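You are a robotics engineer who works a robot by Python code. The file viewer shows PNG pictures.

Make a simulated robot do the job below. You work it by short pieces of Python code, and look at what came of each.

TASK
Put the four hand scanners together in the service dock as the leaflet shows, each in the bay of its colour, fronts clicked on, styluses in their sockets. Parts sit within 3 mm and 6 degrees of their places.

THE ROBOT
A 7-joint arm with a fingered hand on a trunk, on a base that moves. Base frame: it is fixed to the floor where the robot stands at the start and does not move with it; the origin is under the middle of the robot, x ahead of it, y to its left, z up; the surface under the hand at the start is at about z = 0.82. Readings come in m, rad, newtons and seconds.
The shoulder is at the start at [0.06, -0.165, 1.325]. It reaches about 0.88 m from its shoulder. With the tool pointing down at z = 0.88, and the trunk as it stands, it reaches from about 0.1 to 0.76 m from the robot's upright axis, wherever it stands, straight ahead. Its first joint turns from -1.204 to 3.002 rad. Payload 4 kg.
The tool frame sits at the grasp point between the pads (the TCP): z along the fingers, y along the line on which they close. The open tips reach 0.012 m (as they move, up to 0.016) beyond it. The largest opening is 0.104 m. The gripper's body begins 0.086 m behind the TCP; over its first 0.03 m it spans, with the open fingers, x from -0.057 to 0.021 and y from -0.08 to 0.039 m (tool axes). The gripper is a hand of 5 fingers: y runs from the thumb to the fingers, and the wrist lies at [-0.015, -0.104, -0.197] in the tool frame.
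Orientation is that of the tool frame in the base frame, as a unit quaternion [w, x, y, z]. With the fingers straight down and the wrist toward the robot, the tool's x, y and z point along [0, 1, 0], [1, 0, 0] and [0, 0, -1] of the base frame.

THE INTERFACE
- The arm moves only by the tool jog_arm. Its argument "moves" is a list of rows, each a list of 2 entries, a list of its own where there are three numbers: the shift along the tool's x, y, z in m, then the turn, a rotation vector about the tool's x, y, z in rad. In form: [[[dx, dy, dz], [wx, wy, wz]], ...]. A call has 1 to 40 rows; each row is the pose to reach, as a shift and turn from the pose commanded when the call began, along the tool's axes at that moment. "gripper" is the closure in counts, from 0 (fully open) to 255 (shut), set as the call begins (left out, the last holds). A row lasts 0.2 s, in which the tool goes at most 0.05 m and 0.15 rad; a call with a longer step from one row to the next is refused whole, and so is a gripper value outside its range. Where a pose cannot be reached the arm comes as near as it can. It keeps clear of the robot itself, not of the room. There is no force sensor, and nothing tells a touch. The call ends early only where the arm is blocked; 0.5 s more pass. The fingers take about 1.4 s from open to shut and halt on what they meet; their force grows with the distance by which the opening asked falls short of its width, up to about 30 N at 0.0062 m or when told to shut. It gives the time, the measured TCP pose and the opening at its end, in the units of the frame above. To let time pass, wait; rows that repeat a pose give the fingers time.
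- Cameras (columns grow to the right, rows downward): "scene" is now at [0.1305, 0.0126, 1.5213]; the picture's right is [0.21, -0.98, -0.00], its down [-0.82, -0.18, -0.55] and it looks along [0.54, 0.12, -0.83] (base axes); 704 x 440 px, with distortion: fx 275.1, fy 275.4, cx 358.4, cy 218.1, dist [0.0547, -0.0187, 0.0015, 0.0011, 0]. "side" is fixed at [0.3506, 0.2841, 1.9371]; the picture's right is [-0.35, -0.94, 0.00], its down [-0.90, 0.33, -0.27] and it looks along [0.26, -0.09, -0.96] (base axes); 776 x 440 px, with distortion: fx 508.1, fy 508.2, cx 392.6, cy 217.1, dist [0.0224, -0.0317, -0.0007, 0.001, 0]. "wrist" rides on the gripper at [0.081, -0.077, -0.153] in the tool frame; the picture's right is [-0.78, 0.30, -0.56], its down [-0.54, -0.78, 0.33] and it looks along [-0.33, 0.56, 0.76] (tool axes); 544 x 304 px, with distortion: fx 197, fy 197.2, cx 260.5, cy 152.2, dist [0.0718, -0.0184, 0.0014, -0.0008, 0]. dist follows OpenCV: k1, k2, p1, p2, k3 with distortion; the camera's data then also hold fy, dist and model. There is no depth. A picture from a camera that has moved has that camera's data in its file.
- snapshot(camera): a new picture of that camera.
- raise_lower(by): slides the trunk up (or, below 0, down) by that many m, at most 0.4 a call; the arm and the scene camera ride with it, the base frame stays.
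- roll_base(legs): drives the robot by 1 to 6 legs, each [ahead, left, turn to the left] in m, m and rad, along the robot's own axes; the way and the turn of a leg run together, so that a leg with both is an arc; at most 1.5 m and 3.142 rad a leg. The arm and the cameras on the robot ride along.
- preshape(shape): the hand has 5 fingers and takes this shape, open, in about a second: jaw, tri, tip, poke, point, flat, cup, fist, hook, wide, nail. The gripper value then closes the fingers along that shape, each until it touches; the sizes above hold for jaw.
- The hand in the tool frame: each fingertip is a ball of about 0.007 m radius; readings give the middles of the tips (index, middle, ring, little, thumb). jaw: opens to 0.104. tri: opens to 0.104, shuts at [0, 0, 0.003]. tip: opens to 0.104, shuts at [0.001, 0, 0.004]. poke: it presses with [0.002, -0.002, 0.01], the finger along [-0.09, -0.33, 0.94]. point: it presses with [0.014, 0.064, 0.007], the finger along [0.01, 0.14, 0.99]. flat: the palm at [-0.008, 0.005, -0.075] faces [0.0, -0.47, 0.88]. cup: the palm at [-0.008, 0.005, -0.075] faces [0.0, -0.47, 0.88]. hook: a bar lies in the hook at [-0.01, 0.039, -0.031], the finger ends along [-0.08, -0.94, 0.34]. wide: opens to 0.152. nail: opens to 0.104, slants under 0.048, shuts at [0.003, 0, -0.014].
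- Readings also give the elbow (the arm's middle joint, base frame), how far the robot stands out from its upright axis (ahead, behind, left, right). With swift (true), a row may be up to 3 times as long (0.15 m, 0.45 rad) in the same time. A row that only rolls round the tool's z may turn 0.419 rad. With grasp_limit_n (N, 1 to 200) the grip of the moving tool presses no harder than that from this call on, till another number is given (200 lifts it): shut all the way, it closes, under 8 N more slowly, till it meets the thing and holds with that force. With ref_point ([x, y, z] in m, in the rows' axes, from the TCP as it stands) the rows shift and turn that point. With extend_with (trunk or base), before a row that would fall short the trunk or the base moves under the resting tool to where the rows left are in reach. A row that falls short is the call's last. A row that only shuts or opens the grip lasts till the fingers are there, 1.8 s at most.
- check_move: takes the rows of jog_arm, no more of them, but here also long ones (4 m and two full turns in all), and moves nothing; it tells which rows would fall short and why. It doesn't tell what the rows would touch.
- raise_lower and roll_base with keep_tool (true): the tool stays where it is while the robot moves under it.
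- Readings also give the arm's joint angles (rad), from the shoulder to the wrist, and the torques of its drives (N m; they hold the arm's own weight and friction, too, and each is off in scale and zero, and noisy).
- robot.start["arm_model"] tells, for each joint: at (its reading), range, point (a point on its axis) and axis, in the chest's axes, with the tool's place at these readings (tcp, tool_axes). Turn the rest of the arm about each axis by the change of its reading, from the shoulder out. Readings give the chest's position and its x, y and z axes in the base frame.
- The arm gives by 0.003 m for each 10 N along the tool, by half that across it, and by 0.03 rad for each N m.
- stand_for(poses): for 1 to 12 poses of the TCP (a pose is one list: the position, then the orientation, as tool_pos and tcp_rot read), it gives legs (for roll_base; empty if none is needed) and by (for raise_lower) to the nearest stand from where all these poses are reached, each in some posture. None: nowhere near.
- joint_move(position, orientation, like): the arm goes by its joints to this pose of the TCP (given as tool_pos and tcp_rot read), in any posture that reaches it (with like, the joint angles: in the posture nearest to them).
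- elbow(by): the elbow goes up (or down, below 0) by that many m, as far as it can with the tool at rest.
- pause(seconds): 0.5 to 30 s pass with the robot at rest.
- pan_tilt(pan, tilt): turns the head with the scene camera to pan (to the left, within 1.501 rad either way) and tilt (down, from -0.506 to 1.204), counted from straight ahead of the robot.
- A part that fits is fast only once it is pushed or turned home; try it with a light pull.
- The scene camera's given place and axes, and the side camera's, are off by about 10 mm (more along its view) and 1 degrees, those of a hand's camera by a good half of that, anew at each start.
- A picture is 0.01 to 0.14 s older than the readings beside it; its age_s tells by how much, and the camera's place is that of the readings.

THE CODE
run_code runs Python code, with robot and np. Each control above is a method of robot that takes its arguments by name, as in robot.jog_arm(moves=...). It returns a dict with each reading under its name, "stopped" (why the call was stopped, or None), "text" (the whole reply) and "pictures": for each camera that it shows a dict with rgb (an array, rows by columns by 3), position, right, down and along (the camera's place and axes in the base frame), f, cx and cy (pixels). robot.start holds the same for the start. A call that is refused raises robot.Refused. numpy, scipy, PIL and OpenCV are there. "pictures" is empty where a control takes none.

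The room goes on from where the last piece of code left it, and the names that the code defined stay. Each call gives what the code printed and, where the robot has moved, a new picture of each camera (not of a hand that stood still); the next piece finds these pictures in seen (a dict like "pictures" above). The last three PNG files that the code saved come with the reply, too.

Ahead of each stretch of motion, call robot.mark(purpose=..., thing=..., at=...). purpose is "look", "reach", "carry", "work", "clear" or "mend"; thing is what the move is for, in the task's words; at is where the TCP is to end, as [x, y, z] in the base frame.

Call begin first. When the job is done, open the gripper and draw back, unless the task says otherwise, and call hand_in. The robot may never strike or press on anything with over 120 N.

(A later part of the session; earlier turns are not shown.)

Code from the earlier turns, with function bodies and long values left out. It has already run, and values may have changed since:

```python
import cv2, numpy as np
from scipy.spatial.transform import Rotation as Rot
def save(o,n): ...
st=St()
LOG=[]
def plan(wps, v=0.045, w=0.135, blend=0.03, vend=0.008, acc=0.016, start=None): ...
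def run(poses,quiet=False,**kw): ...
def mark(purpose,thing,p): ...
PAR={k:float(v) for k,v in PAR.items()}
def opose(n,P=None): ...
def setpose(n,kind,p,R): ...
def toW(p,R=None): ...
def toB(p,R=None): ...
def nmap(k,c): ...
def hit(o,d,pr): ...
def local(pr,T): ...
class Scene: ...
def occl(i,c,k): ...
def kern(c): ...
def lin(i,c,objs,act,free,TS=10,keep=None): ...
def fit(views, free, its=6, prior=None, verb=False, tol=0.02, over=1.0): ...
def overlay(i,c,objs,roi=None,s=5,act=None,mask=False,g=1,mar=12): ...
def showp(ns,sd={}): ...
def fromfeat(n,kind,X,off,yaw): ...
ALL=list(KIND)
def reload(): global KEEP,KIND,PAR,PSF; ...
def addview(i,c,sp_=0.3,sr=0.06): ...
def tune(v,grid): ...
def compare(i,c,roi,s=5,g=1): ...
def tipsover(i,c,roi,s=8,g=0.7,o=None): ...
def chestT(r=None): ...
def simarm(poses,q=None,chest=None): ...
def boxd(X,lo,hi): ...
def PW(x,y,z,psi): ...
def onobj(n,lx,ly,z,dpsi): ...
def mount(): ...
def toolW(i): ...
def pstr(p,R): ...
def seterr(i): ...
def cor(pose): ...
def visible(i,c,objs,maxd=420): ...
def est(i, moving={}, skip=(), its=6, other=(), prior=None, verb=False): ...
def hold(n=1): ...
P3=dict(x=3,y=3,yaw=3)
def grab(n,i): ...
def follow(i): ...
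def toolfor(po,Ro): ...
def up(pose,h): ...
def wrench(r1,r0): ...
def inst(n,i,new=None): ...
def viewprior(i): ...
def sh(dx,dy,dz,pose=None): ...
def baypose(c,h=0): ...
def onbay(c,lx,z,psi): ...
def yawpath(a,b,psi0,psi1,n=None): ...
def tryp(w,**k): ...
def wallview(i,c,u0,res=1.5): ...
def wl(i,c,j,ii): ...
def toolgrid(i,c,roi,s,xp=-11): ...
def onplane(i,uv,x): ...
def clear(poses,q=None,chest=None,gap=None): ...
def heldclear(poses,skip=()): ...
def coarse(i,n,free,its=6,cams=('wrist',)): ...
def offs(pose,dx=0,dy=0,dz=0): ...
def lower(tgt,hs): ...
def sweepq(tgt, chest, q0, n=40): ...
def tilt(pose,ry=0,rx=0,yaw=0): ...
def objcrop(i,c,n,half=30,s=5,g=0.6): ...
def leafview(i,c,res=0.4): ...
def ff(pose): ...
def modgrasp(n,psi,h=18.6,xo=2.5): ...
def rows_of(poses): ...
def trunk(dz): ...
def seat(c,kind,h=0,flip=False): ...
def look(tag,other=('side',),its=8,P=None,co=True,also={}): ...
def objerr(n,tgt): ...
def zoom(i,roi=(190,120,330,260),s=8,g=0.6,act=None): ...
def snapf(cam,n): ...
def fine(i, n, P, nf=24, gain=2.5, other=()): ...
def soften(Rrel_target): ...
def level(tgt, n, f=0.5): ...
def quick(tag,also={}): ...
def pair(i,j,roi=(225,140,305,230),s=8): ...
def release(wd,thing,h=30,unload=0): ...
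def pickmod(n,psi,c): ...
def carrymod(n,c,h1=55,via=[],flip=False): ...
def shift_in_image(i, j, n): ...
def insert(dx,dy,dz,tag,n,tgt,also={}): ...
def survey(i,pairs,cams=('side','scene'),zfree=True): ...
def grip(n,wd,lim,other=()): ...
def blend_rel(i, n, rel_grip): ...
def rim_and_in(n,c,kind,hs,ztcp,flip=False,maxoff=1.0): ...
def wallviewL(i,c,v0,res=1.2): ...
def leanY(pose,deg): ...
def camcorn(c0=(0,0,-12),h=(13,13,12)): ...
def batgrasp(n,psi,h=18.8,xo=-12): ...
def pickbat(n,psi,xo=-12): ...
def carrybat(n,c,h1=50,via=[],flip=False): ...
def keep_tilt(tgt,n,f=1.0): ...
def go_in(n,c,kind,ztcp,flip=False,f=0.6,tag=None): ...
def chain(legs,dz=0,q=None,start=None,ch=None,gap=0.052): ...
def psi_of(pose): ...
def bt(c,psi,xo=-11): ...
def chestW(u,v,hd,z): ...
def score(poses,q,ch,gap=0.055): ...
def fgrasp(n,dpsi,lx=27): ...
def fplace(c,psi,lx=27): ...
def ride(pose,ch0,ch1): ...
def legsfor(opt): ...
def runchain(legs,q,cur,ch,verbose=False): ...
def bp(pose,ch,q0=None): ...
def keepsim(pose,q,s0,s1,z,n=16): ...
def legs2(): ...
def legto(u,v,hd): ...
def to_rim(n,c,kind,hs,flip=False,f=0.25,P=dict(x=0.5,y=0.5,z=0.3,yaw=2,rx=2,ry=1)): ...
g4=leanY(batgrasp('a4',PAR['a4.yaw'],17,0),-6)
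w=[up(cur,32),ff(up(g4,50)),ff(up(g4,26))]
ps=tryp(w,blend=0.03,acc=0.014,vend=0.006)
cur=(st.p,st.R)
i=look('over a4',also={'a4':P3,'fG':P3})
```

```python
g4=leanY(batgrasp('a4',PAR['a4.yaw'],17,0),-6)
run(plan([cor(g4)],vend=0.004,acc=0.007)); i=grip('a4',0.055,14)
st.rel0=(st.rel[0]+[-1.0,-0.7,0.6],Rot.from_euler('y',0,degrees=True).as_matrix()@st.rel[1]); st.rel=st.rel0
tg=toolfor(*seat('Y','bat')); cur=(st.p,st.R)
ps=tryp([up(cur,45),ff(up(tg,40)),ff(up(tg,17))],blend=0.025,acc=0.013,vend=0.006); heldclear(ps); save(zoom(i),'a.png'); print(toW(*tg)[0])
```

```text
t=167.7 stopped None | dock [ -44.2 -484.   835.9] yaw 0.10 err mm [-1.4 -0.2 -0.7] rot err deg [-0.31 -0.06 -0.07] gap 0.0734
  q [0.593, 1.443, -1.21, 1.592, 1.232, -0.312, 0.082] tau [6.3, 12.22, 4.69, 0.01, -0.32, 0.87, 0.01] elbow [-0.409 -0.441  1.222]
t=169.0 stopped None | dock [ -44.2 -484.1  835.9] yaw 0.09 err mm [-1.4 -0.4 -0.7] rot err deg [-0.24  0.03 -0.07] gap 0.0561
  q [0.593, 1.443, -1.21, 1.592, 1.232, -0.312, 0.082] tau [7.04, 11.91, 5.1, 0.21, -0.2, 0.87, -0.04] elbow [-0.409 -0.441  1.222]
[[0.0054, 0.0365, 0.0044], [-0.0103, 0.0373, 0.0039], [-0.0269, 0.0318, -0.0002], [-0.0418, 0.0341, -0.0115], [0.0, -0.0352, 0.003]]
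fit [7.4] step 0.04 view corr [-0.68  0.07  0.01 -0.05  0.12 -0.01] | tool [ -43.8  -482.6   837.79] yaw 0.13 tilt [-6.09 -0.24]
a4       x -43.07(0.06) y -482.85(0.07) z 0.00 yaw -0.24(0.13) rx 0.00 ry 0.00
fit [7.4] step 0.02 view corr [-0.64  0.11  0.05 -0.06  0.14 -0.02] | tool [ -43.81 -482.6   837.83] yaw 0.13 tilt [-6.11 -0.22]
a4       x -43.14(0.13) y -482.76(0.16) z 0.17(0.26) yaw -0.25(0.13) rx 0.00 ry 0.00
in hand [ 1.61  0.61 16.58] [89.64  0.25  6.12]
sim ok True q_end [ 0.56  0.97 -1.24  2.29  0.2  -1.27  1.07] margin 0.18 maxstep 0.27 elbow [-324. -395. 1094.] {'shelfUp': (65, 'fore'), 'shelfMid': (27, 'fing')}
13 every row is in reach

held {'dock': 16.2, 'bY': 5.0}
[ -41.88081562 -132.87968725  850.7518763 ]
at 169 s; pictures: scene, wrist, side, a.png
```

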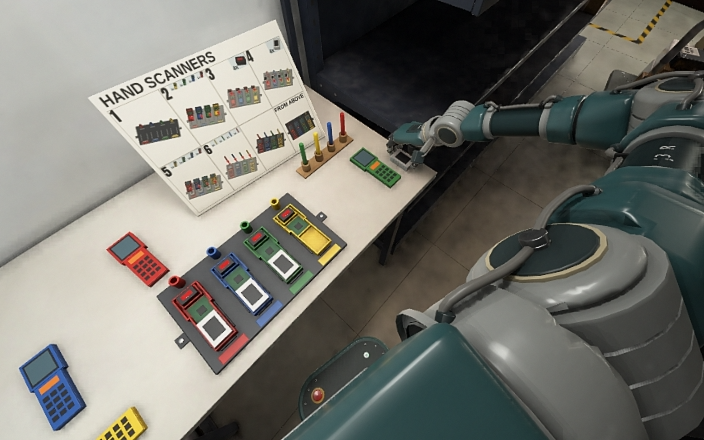

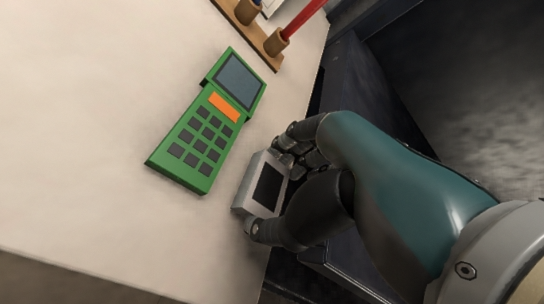

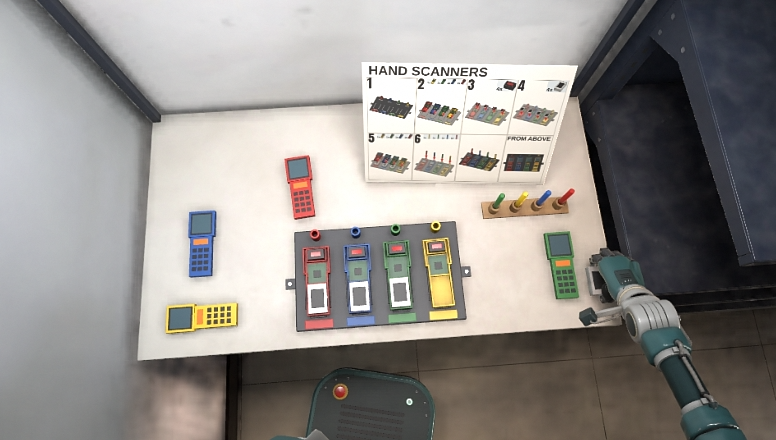

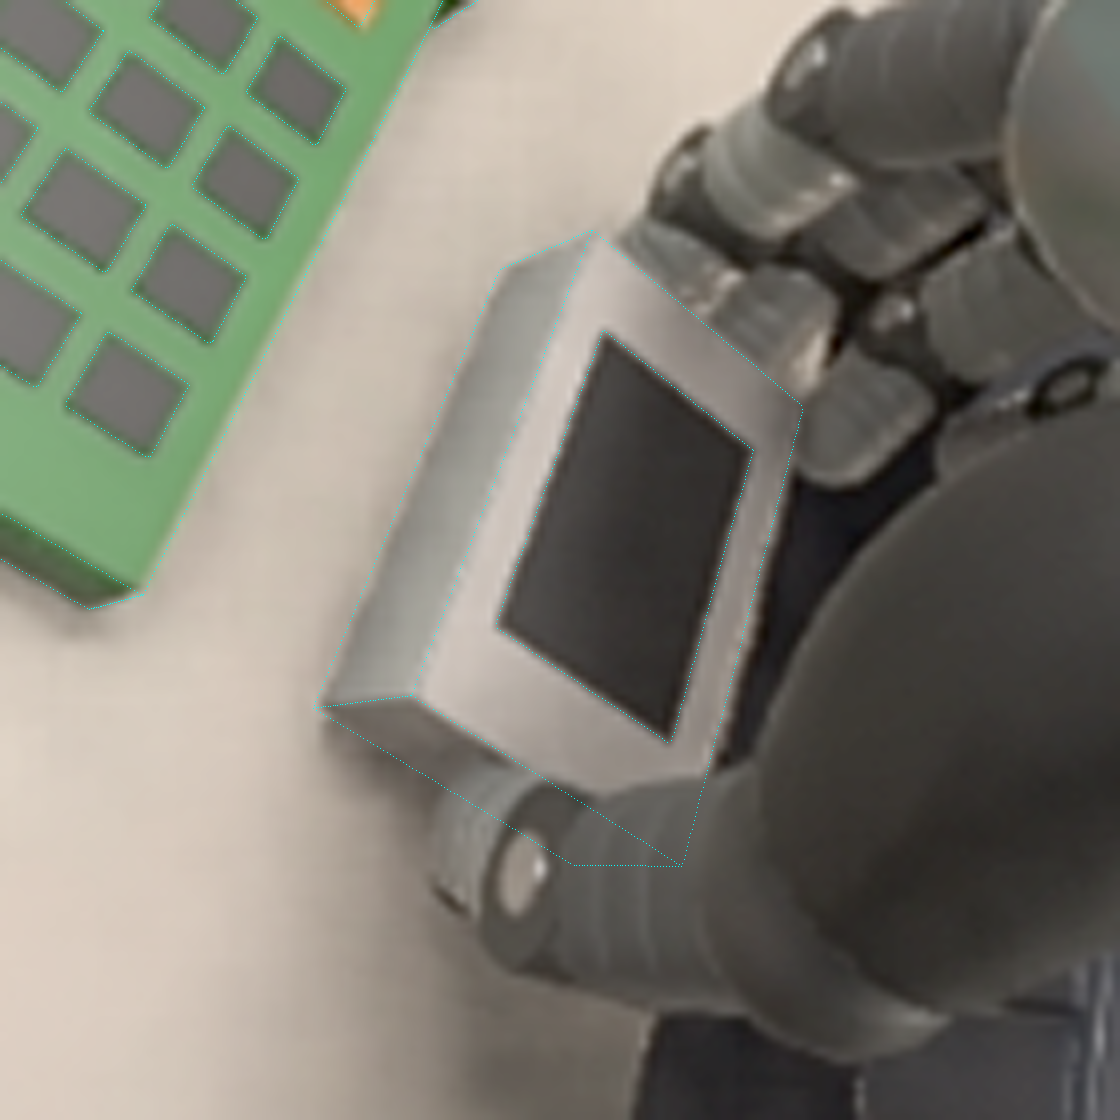

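```python
mark('carry','battery',tg[0]); run(ps); i=look('over bat Y'); objerr('a4',seat('Y','bat')); print(st.r['fingertips'])
st.rel0=(st.rel0[0],st.rel[1]); o=fine(i,'a4',dict(x=0.6,y=0.5,z=0.35,yaw=2,rx=3,ry=1),nf=12,gain=1.0); objerr('a4',seat('Y','bat')); save(zoom(i),'a.png')
Pz=dict(x=0.7,y=0.7,z=3,yaw=1.5,rx=2,ry=2)
est(i,{'a3':Pz,'a1':Pz},skip=['a4'],other=('side',))
for n,c in(('a3','G'),('a1','B')): objerr(n,seat(c,'bat'))
```

```text
t=172.8 stopped None | dock [ -41.8 -133.9  868. ] yaw 1.98 err mm [-1.  -1.3  0.2] rot err deg [-0.12 -0.21  0.23] gap 0.0556
  q [0.599, 0.977, -1.292, 2.299, 0.187, -1.271, 1.107] tau [7.43, 5.29, 3.36, 4.82, -1.06, 0.29, 0.04] elbow [-0.321 -0.396  1.103]
fit [9.4] step 0.05 view corr [ 0.71 -0.55  1.81  0.05  0.27  0.03] | tool [ -41.61 -132.58  868.1 ] yaw 1.86 tilt [-6.17 -0.34]
fit [8.9, 6.6] step 0.02 view corr [ 0.74 -0.64  1.9   0.06  0.29  0.05] | tool [ -41.62 -132.62  868.13] yaw 1.87 tilt [-6.15 -0.32]
a4       x -41.42(0.26) y -133.02(0.24) z 30.09(0.33) yaw 2.32(0.19) rx -1.61(0.28) ry -0.32(0.27)
in hand [ 1.43  0.15 16.98] [90.42 -0.25  4.57]
arm err [-0.83  0.02  0.35] [-0.06  0.09  0.12]
a4 off target [ 0.45  1.08 17.49] rot xyz [-1.6  -0.37  0.94]
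[[0.0077, 0.0368, 0.0039], [-0.0109, 0.036, 0.0044], [-0.0266, 0.0302, 0.0001], [-0.0425, 0.0314, -0.012], [0.0, -0.0356, 0.003]]
[8.3]
a4       x -41.33(0.18) y -133.13(0.18) z 29.92(0.22) yaw 2.35(0.17) rx -1.64(0.26) ry -0.30(0.21)
in hand [ 1.34  0.23 17.16] [90.46 -0.23  4.53]
a4 off target [ 0.54  0.98 17.32] rot xyz [-1.63 -0.35  0.98]
fit [8.8, 10.9] step 0.03 view corr [ 0.31 -0.23  0.87 -0.04  0.04  0.01] | tool [ -41.5  -132.51  867.64] yaw 1.84 tilt [-6.26 -0.56]
a3       x -40.91(0.07) y -42.51(0.06) z 14.77(0.10) yaw 0.91(0.04) rx -0.13(0.17) ry -0.18(0.09)
a1       x -43.45(0.06) y 44.67(0.06) z 14.49(0.10) yaw -0.09(0.03) rx -0.27(0.08) ry -0.15(0.07)
a3 off target [-0.33  0.86  2.3 ] rot xyz [-0.13 -0.18  0.42]
a1 off target [-0.92 -0.77  2.09] rot xyz [-0.27 -0.15 -0.26]
at 173 s; pictures: scene, wrist, side, a.png
```

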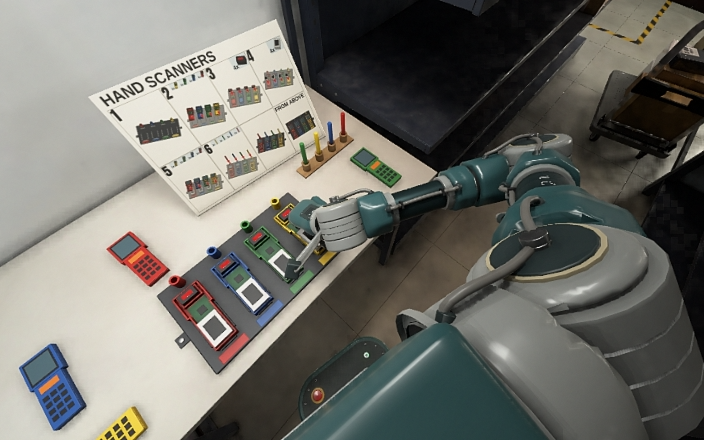

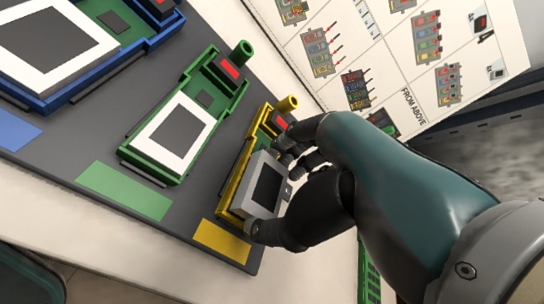

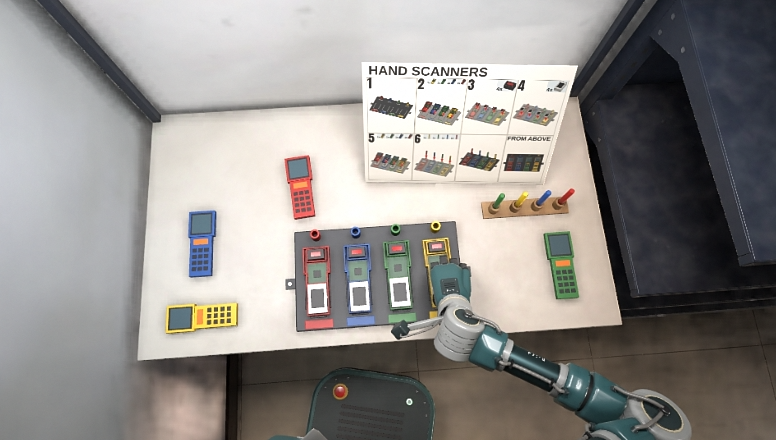

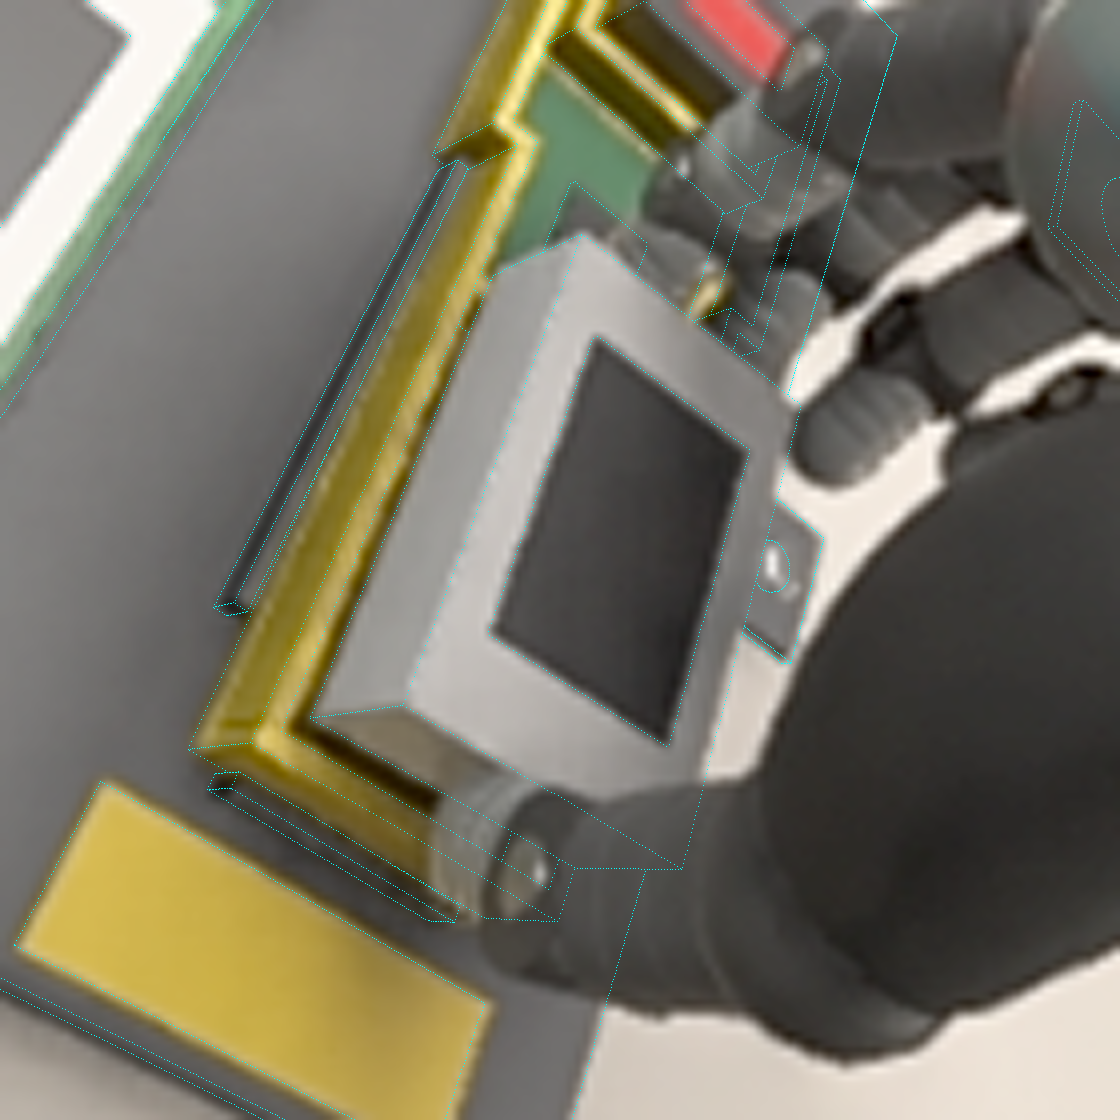

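```python
from PIL import Image
def big(i,c='wrist',s=3,g=0.7,box=None):
    im=LOG[i]['pics'][c]['rgb'].astype(float)
    if box: im=im[box[1]:box[3],box[0]:box[2]]
    im=(np.clip(im/255,0,1)**g*255).astype(np.uint8); return cv2.resize(im,None,fx=s,fy=s,interpolation=cv2.INTER_CUBIC)
Image.fromarray(big(7)).save('a.png'); Image.fromarray(big(14)).save('b.png'); Image.fromarray(big(23)).save('c.png')
```

```text
at 173 s; pictures: a.png, b.png, c.png
```

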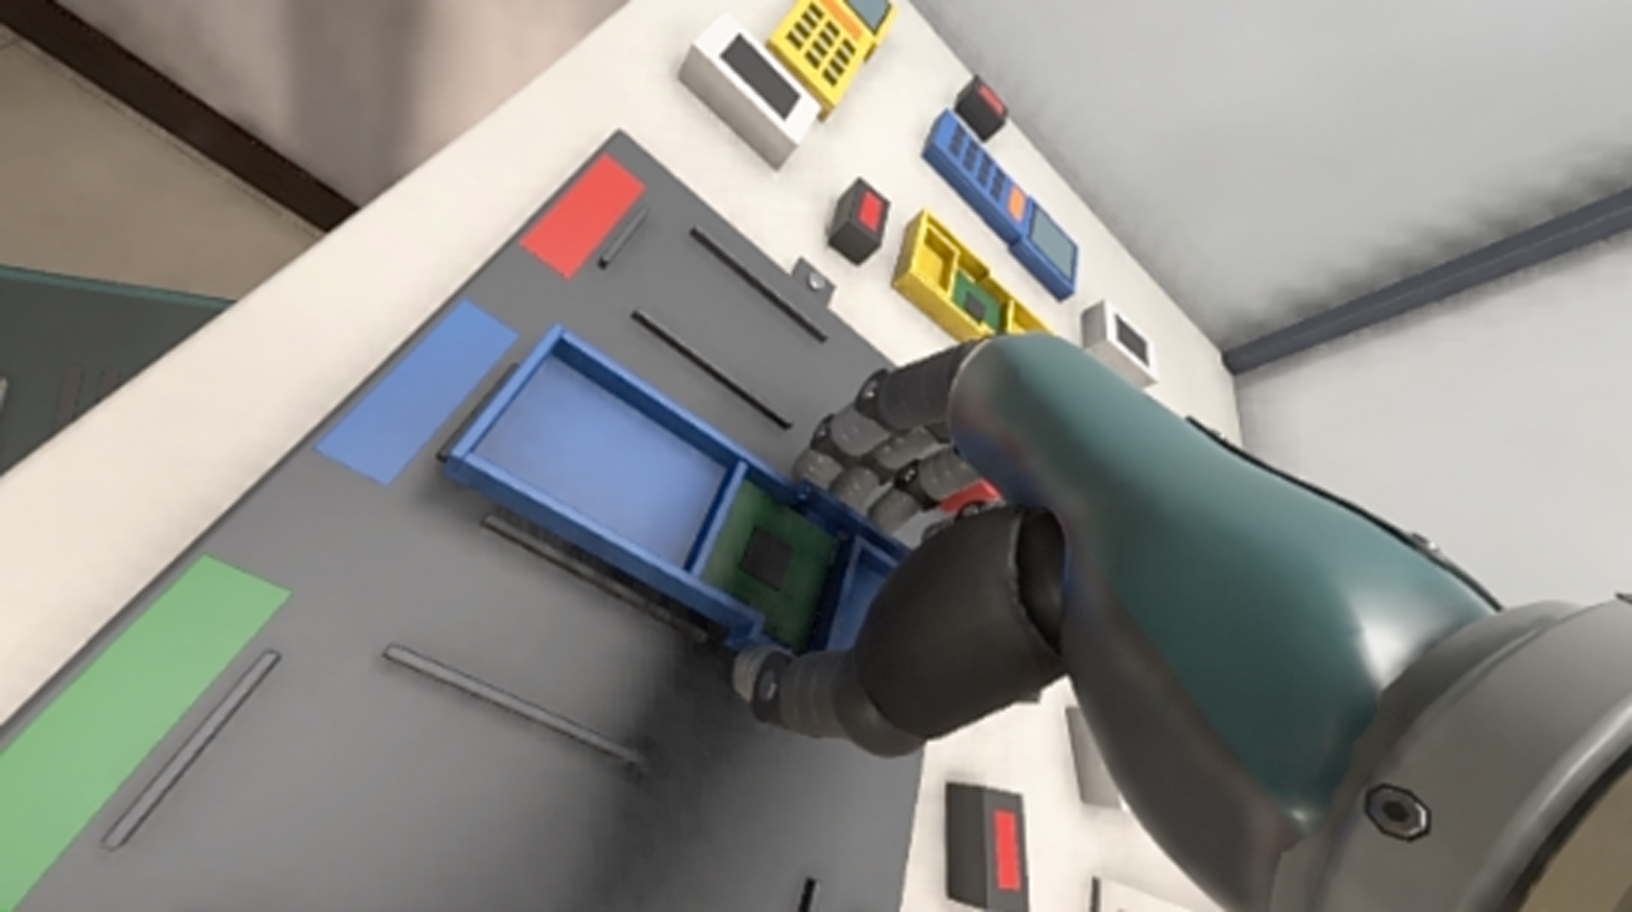

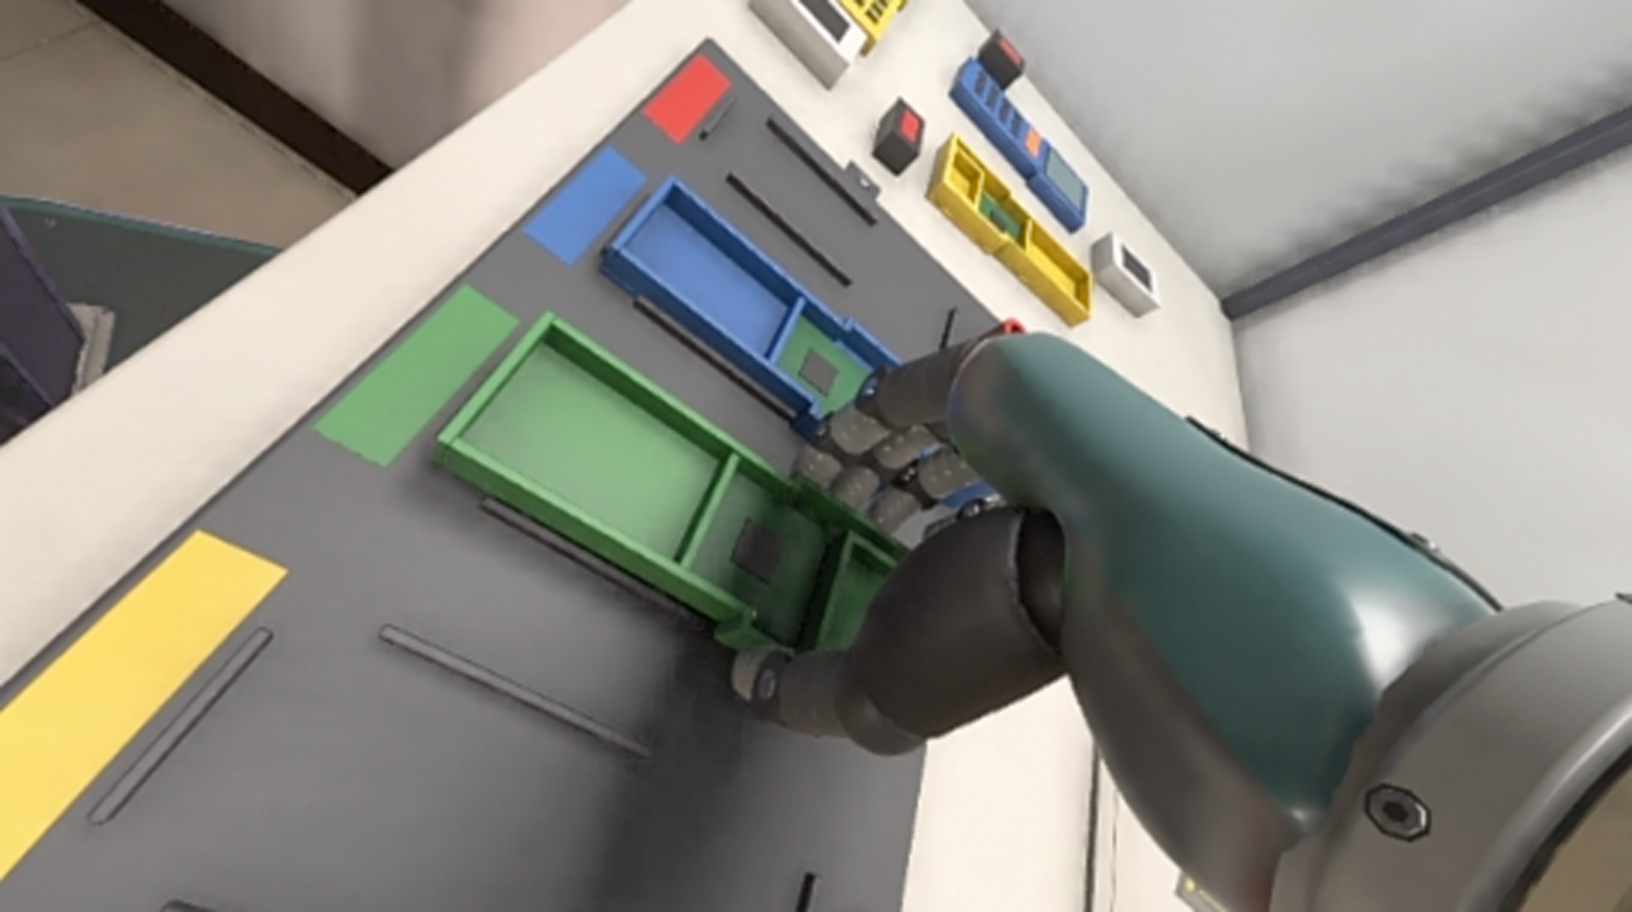

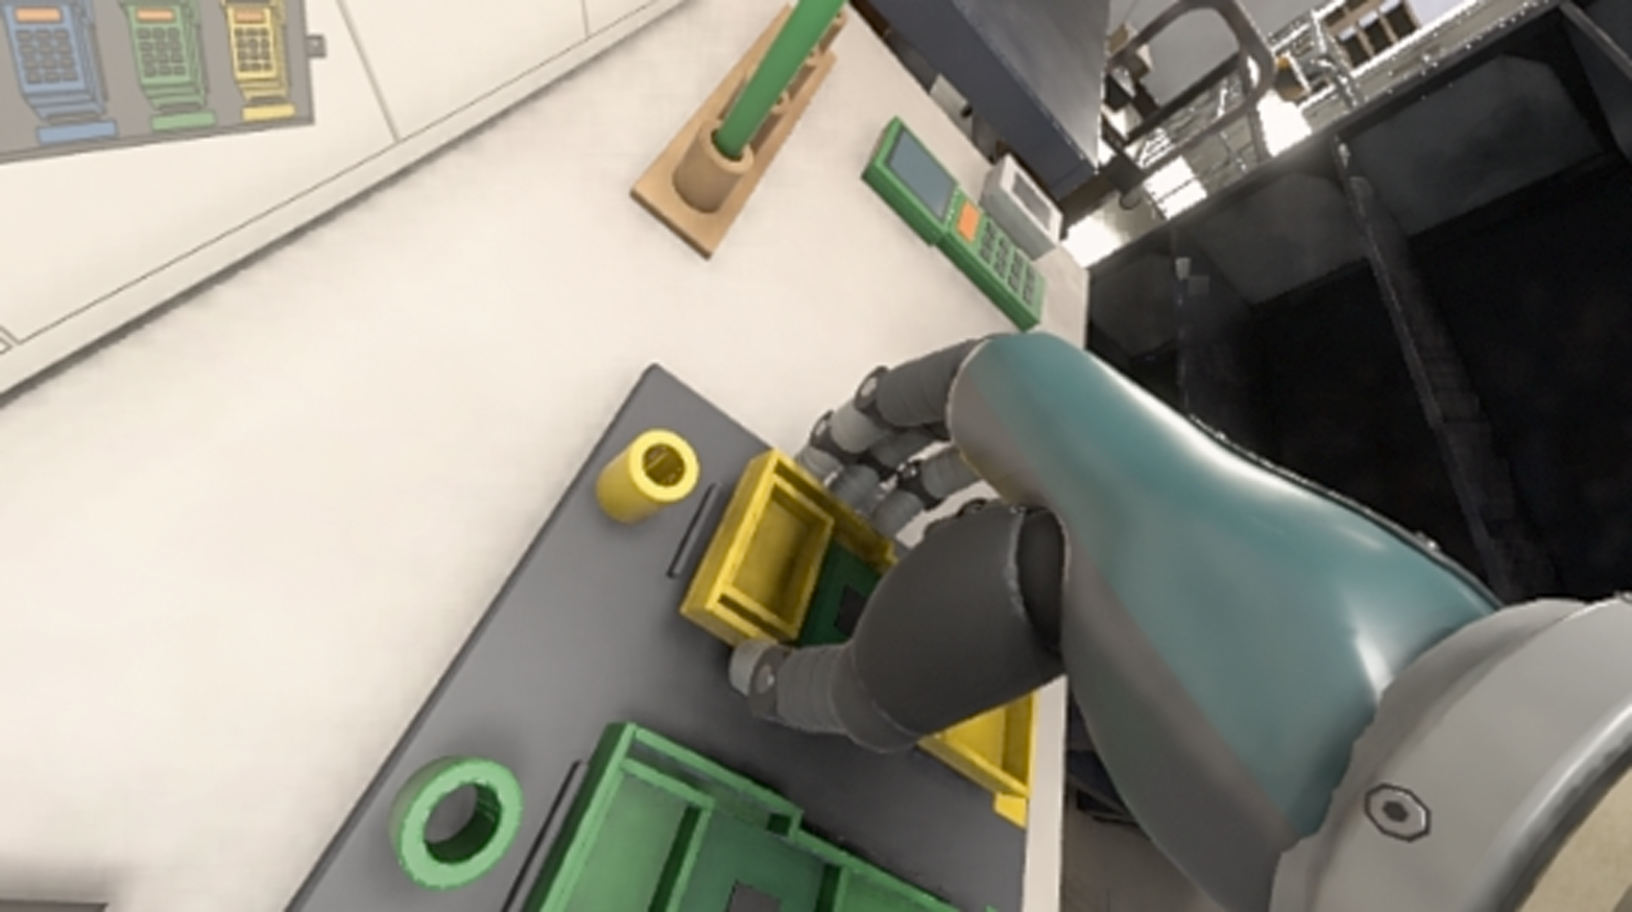

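```python
SAVE=dict(PAR)
def withstate(j):
    PAR.clear(); PAR.update(SAVE); PAR.update(LOG[j]['state'])
for j,n,hp in((50,'a2',['aH']),(56,'a1',['aH']),(62,'a3',['aH']),(67,'a4',['aH']),(7,'bB',['bH','bfl']),(14,'bG',['bH','bfl']),(18,'bR',['bH','bfl']),(23,'bY',['bH','bfl']),(30,'m3',['mH']),(35,'m4',['mH']),(40,'m2',['mH']),(45,'m1',['mH'])):
    if 'state' not in LOG[j]: print(j,'no state'); continue
    withstate(j)
    fr={n+'.'+k:v for k,v in dict(x=3,y=3,z=3,yaw=2,rx=2,ry=2).items()}; fr.update({h:3 for h in hp})
    pr={k:PAR[k] for k in fr}
    sd=fit([(j,'wrist',visible(j,'wrist',ALL,900),[n])],fr,its=10,prior=pr,tol=0.02)
    print(j,n,fit.cs,{h:(round(PAR[h],2),round(sd[h],2)) for h in hp})
PAR.clear(); PAR.update(SAVE)
for j,n,hp in((48,'a2',['aH']),(54,'a1',['aH']),(60,'a3',['aH']),(65,'a4',['aH']),(65,'fG',['fh1','fh2']),(60,'fR',['fh1','fh2']),(54,'fB',['fh1','fh2']),(48,'fY',['fh1','fh2'])):
    withstate(j)
    fr={n+'.'+k:v for k,v in dict(x=2,y=2,z=3,yaw=2).items()}; fr.update({h:3 for h in hp})
    pr={k:PAR[k] for k in fr}
    sd=fit([(j,'wrist',visible(j,'wrist',ALL,900),[n])],fr,its=10,prior=pr,tol=0.02)
    print(j,n,fit.cs,'z %.2f'%PAR[n+'.z'],{h:(round(PAR[h],2),round(sd[h],2)) for h in hp})
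PAR.clear(); PAR.update(SAVE)
```

```text
50 a2 [6.2] {'aH': (17.76, np.float64(0.5))}
56 a1 [6.3] {'aH': (17.84, np.float64(0.6))}
62 a3 [4.6] {'aH': (17.02, np.float64(0.24))}
67 a4 [6.5] {'aH': (17.02, np.float64(0.26))}
7 no state
14 bG [5.3] {'bH': (14.56, np.float64(0.16)), 'bfl': (3.29, np.float64(0.18))}
18 bR [4.6] {'bH': (14.44, np.float64(0.19)), 'bfl': (3.39, np.float64(0.21))}
23 bY [6.9] {'bH': (14.76, np.float64(0.1)), 'bfl': (3.18, np.float64(0.28))}
30 m3 [2.8] {'mH': (19.04, np.float64(1.23))}
35 no state
40 no state
45 no state
48 a2 [4.5] z 2.40 {'aH': (17.02, np.float64(0.91))}
54 a1 [7.1] z 1.63 {'aH': (17.62, np.float64(0.4))}
60 a3 [4.7] z 1.01 {'aH': (18.08, np.float64(0.27))}
65 a4 [6.7] z 1.14 {'aH': (18.03, np.float64(0.32))}
65 fG [5.8] z -2.87 {'fh1': (14.0, np.float64(0.28)), 'fh2': (14.45, np.float64(0.3))}
60 fR [6.7] z 0.23 {'fh1': (11.6, np.float64(0.25)), 'fh2': (11.91, np.float64(0.26))}
54 fB [7.0] z -0.30 {'fh1': (12.17, np.float64(0.06)), 'fh2': (11.92, np.float64(0.07))}
48 fY [9.3] z -1.19 {'fh1': (13.76, np.float64(0.34)), 'fh2': (14.0, np.float64(0.35))}
at 173 s; pictures: none, as the robot has not moved
```

```python
follow(i); seterr(i); objerr('a4',seat('Y','bat'))
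i=to_rim('a4','Y','bat',[16,14.2,13.3])
```

```text
a4 off target [ 0.73  1.06 16.83] rot xyz [-1.73 -0.6   0.94]
t=173.9 stopped None | dock [ -41.4 -133.3  862.8] yaw 0.58 err mm [ 0.   0.7 -1.5] rot err deg [ 0.14 -0.15 -0.23] gap 0.0573
  q [0.588, 0.981, -1.283, 2.288, 0.202, -1.255, 1.127] tau [7.74, 5.27, 3.44, 4.67, -0.95, 0.33, -0.03] elbow [-0.321 -0.396  1.101]
fit [9.0] step 0.03 view corr [ 0.77  0.55  1.49 -0.15  0.13 -0.06] | tool [ -42.31 -133.02  863.92] yaw 0.53 tilt [-4.83  0.21]
arm err [-0.93  1.06 -0.34]
image shift px [-0.4   0.16] tool xy [ 0.36 -0.38]
[6.3]
a4       x -42.68(0.17) y -133.06(0.12) z 25.70(0.21) yaw 0.83(0.16) rx -0.95(0.19) ry 0.22(0.23)
in hand [ 1.41 -0.3  17.16] [ 9.03e+01 -6.00e-02  3.89e+00]
a4 off target [-0.81  1.04 13.1 ] rot xyz [-0.95  0.21 -0.53]
[[0.0077, 0.0368, 0.0039], [-0.0109, 0.036, 0.0044], [-0.0266, 0.0302, 0.0001], [-0.0425, 0.0314, -0.012], [0.0002, -0.0367, 0.0037]]
at 174 s; pictures: scene, wrist, side, a.png
```

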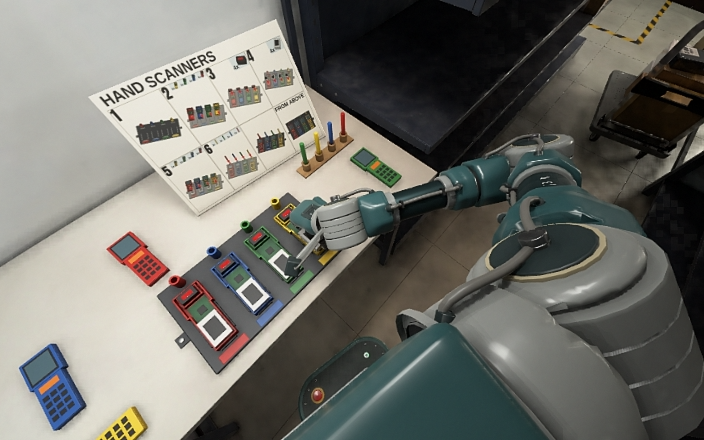

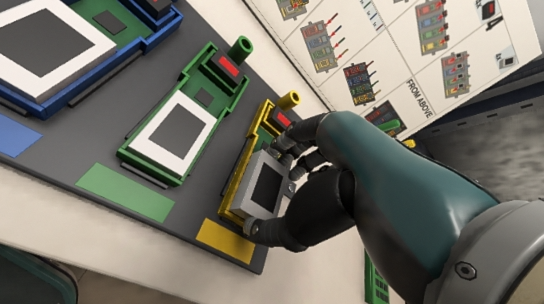

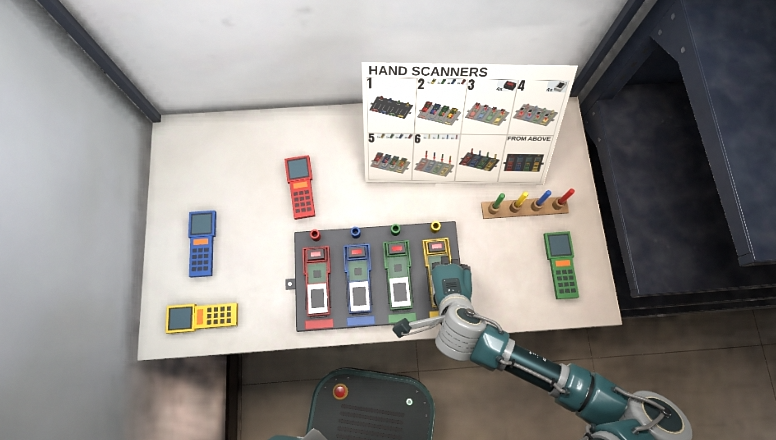

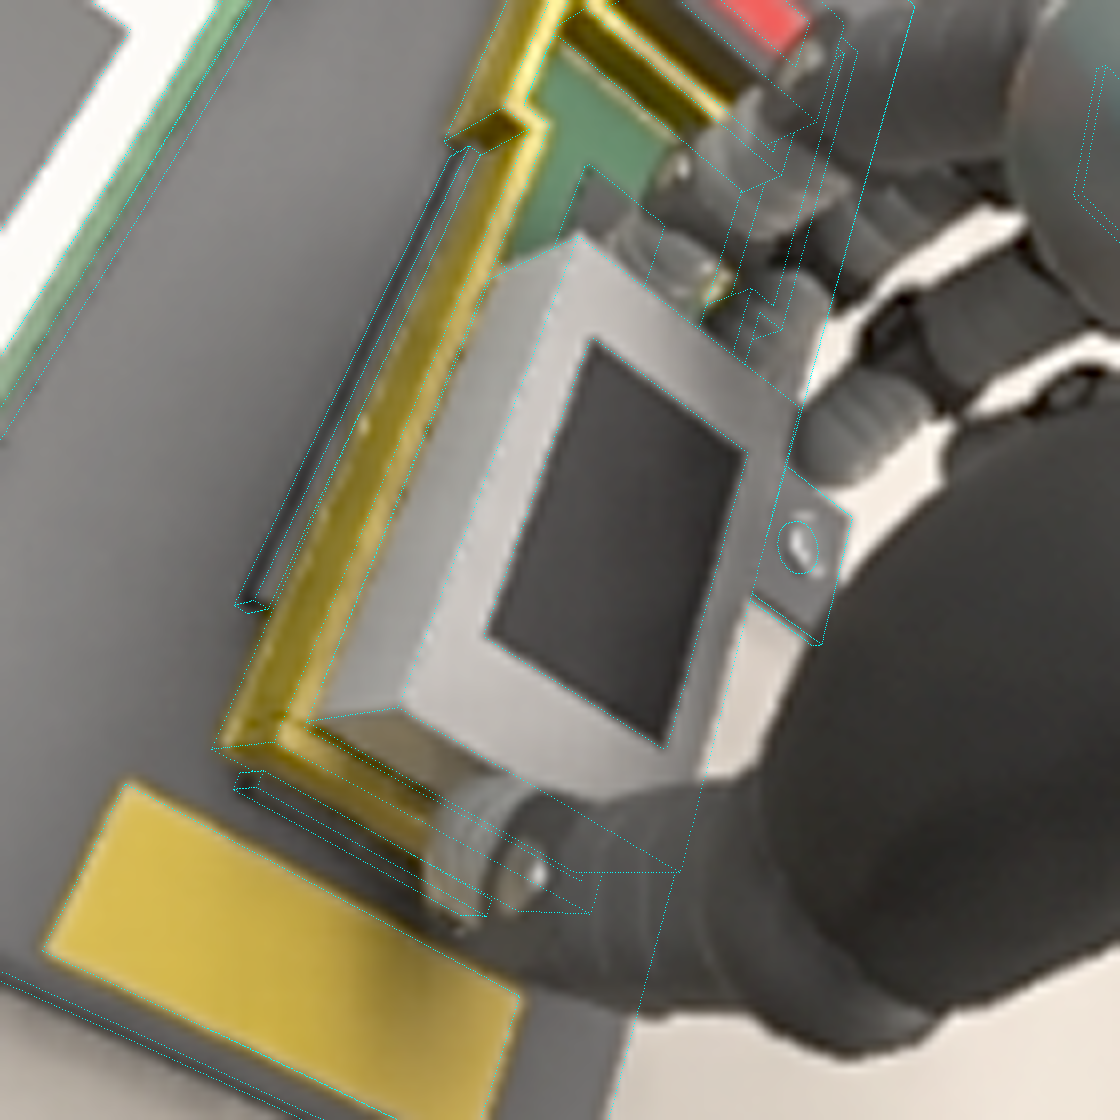

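```python
def go_in(n,c,kind,ztcp,flip=False,f=0.6,tag=None,first=1):
    j=len(LOG)-1; tgt=seat(c,kind,flip=flip); h0=(opose(n)[0]-tgt[0])[2]; dz=toolW(j)[0][2]-ztcp
    run(lower(keep_tilt(tgt,n,f),[h0-0.1,h0-0.7][2-first:]+[h0-0.45*dz,h0-0.8*dz,h0-dz])); z0=toolW(j)[0][2]
    i=quick(tag or 'in %s %s'%(kind,c)); print('went down %.1f of %.1f'%(z0-toolW(i)[0][2],dz)); shift_in_image(j,i,n); objerr(n,tgt); wrench(st.r,LOG[j]['r']); save(pair(j,i),'a.png'); return i
i=go_in('a4','Y','bat',856.8,f=0.7,first=2)
```

```text
t=175.4 stopped None | dock [ -40.1 -135.1  856.9] yaw 1.15 err mm [ 0.5  0.2 -0.2] rot err deg [-0.22 -0.16 -0.19] gap 0.056
  q [0.581, 0.984, -1.285, 2.267, 0.195, -1.225, 1.121] tau [7.42, 4.38, 3.42, 4.45, -0.97, 0.34, -0.03] elbow [-0.322 -0.396  1.101]
fit [8.5] step 0.10 view corr [-0.11  0.73  0.91 -0.1   0.11 -0.03] | tool [ -41.12 -135.04  856.99] yaw 1.01 tilt [-4.78  0.14]
arm err [-0.54  0.17 -0.15]
went down 6.9 of 7.1
image shift px [ 0.07 -0.  ] tool xy [-0.08  0.05]
a4 off target [ 0.39 -0.96  6.17] rot xyz [-0.9   0.17 -0.05]
F [-1.8 -2.6  1.5] M [ 0.51 -0.17  0.27] | F only [-0.7 -0.4  1.2]
at 175 s; pictures: scene, wrist, side, a.png
```

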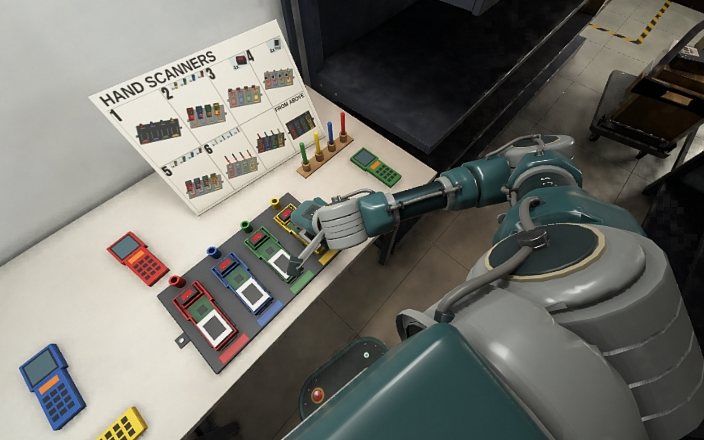

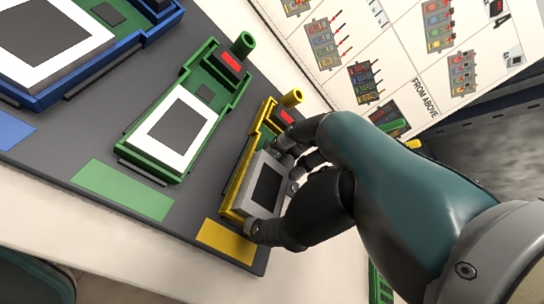

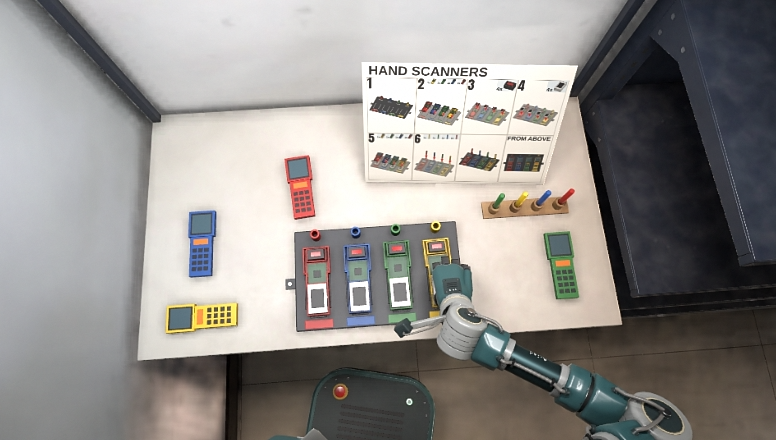

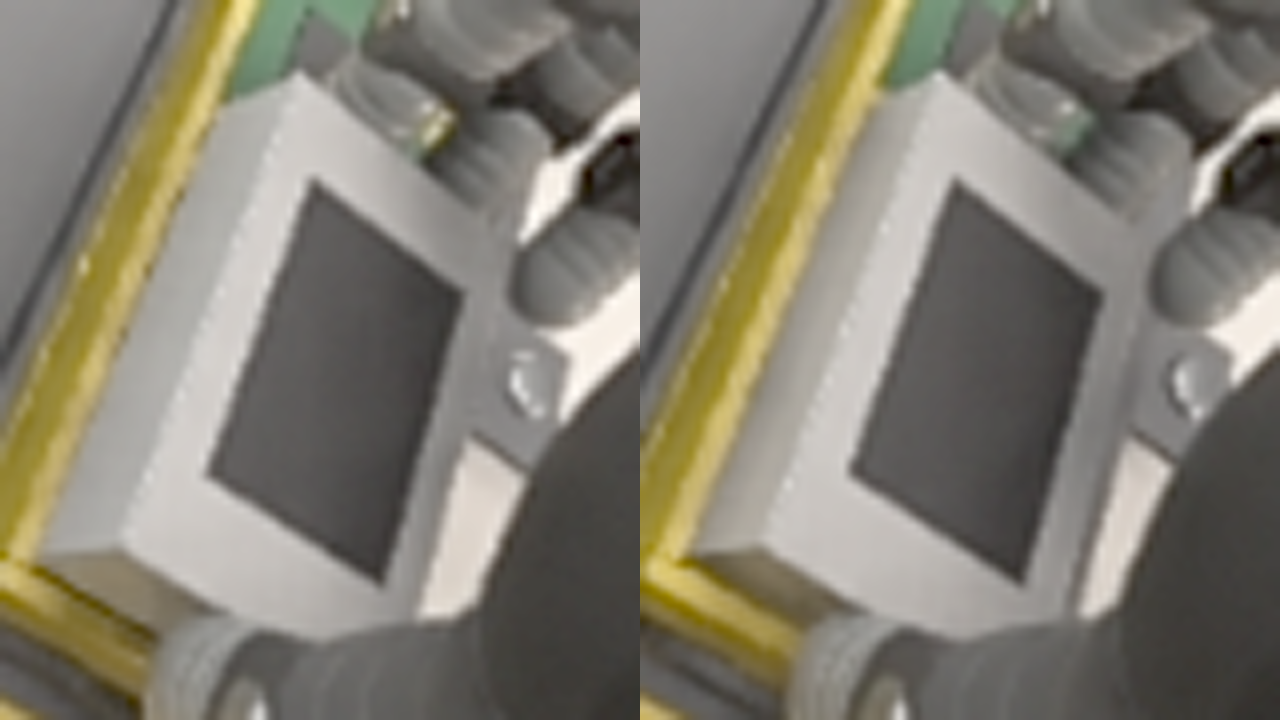

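```python
release(0.072,'battery',h=14,unload=0.3)
setpose('a4','bat',*seat('Y','bat',2.1))
p,R=seat('Y','bat'); top=PW(p[0],p[1]+1.5,871,1.2)
run([sh(0,0,6),cor(top)])
i=look('above a4',also={'a4':Pz,'bY':dict(x=1,y=1,z=2,yaw=1)}); iA=i; save(zoom(i),'a.png')
```

```text
t=177.9 stopped None | dock [ -41.5 -132.9  870.4] yaw 1.41 err mm [-0.2 -0.1 -0.7] rot err deg [-0.33 -0.02 -0.13] gap 0.0735
  q [0.585, 1.035, -1.251, 2.297, 0.272, -1.147, 1.129] tau [7.7, 5.01, 3.2, 4.09, -0.86, 0.27, -0.06] elbow [-0.33  -0.406  1.113]
fit [8.1] step 0.23 view corr [-0.79 -0.91  1.28 -0.14  0.06 -0.03] | tool [ -42.39 -131.62  871.02] yaw 1.39 tilt [-0.17  0.08]
a4       x -42.39(0.26) y -133.64(0.26) z 14.68(0.38) yaw 1.50(0.14) rx -0.15(0.27) ry -0.14(0.27)
bY       x -2.15(0.13) y -133.19(0.11) z 10.92(0.19) yaw 2.22(0.08) rx 0.00 ry 0.00
arm err [-1.06  1.16 -0.12] [-0.43  0.15 -0.14]
at 178 s; pictures: scene, wrist, side, a.png
```

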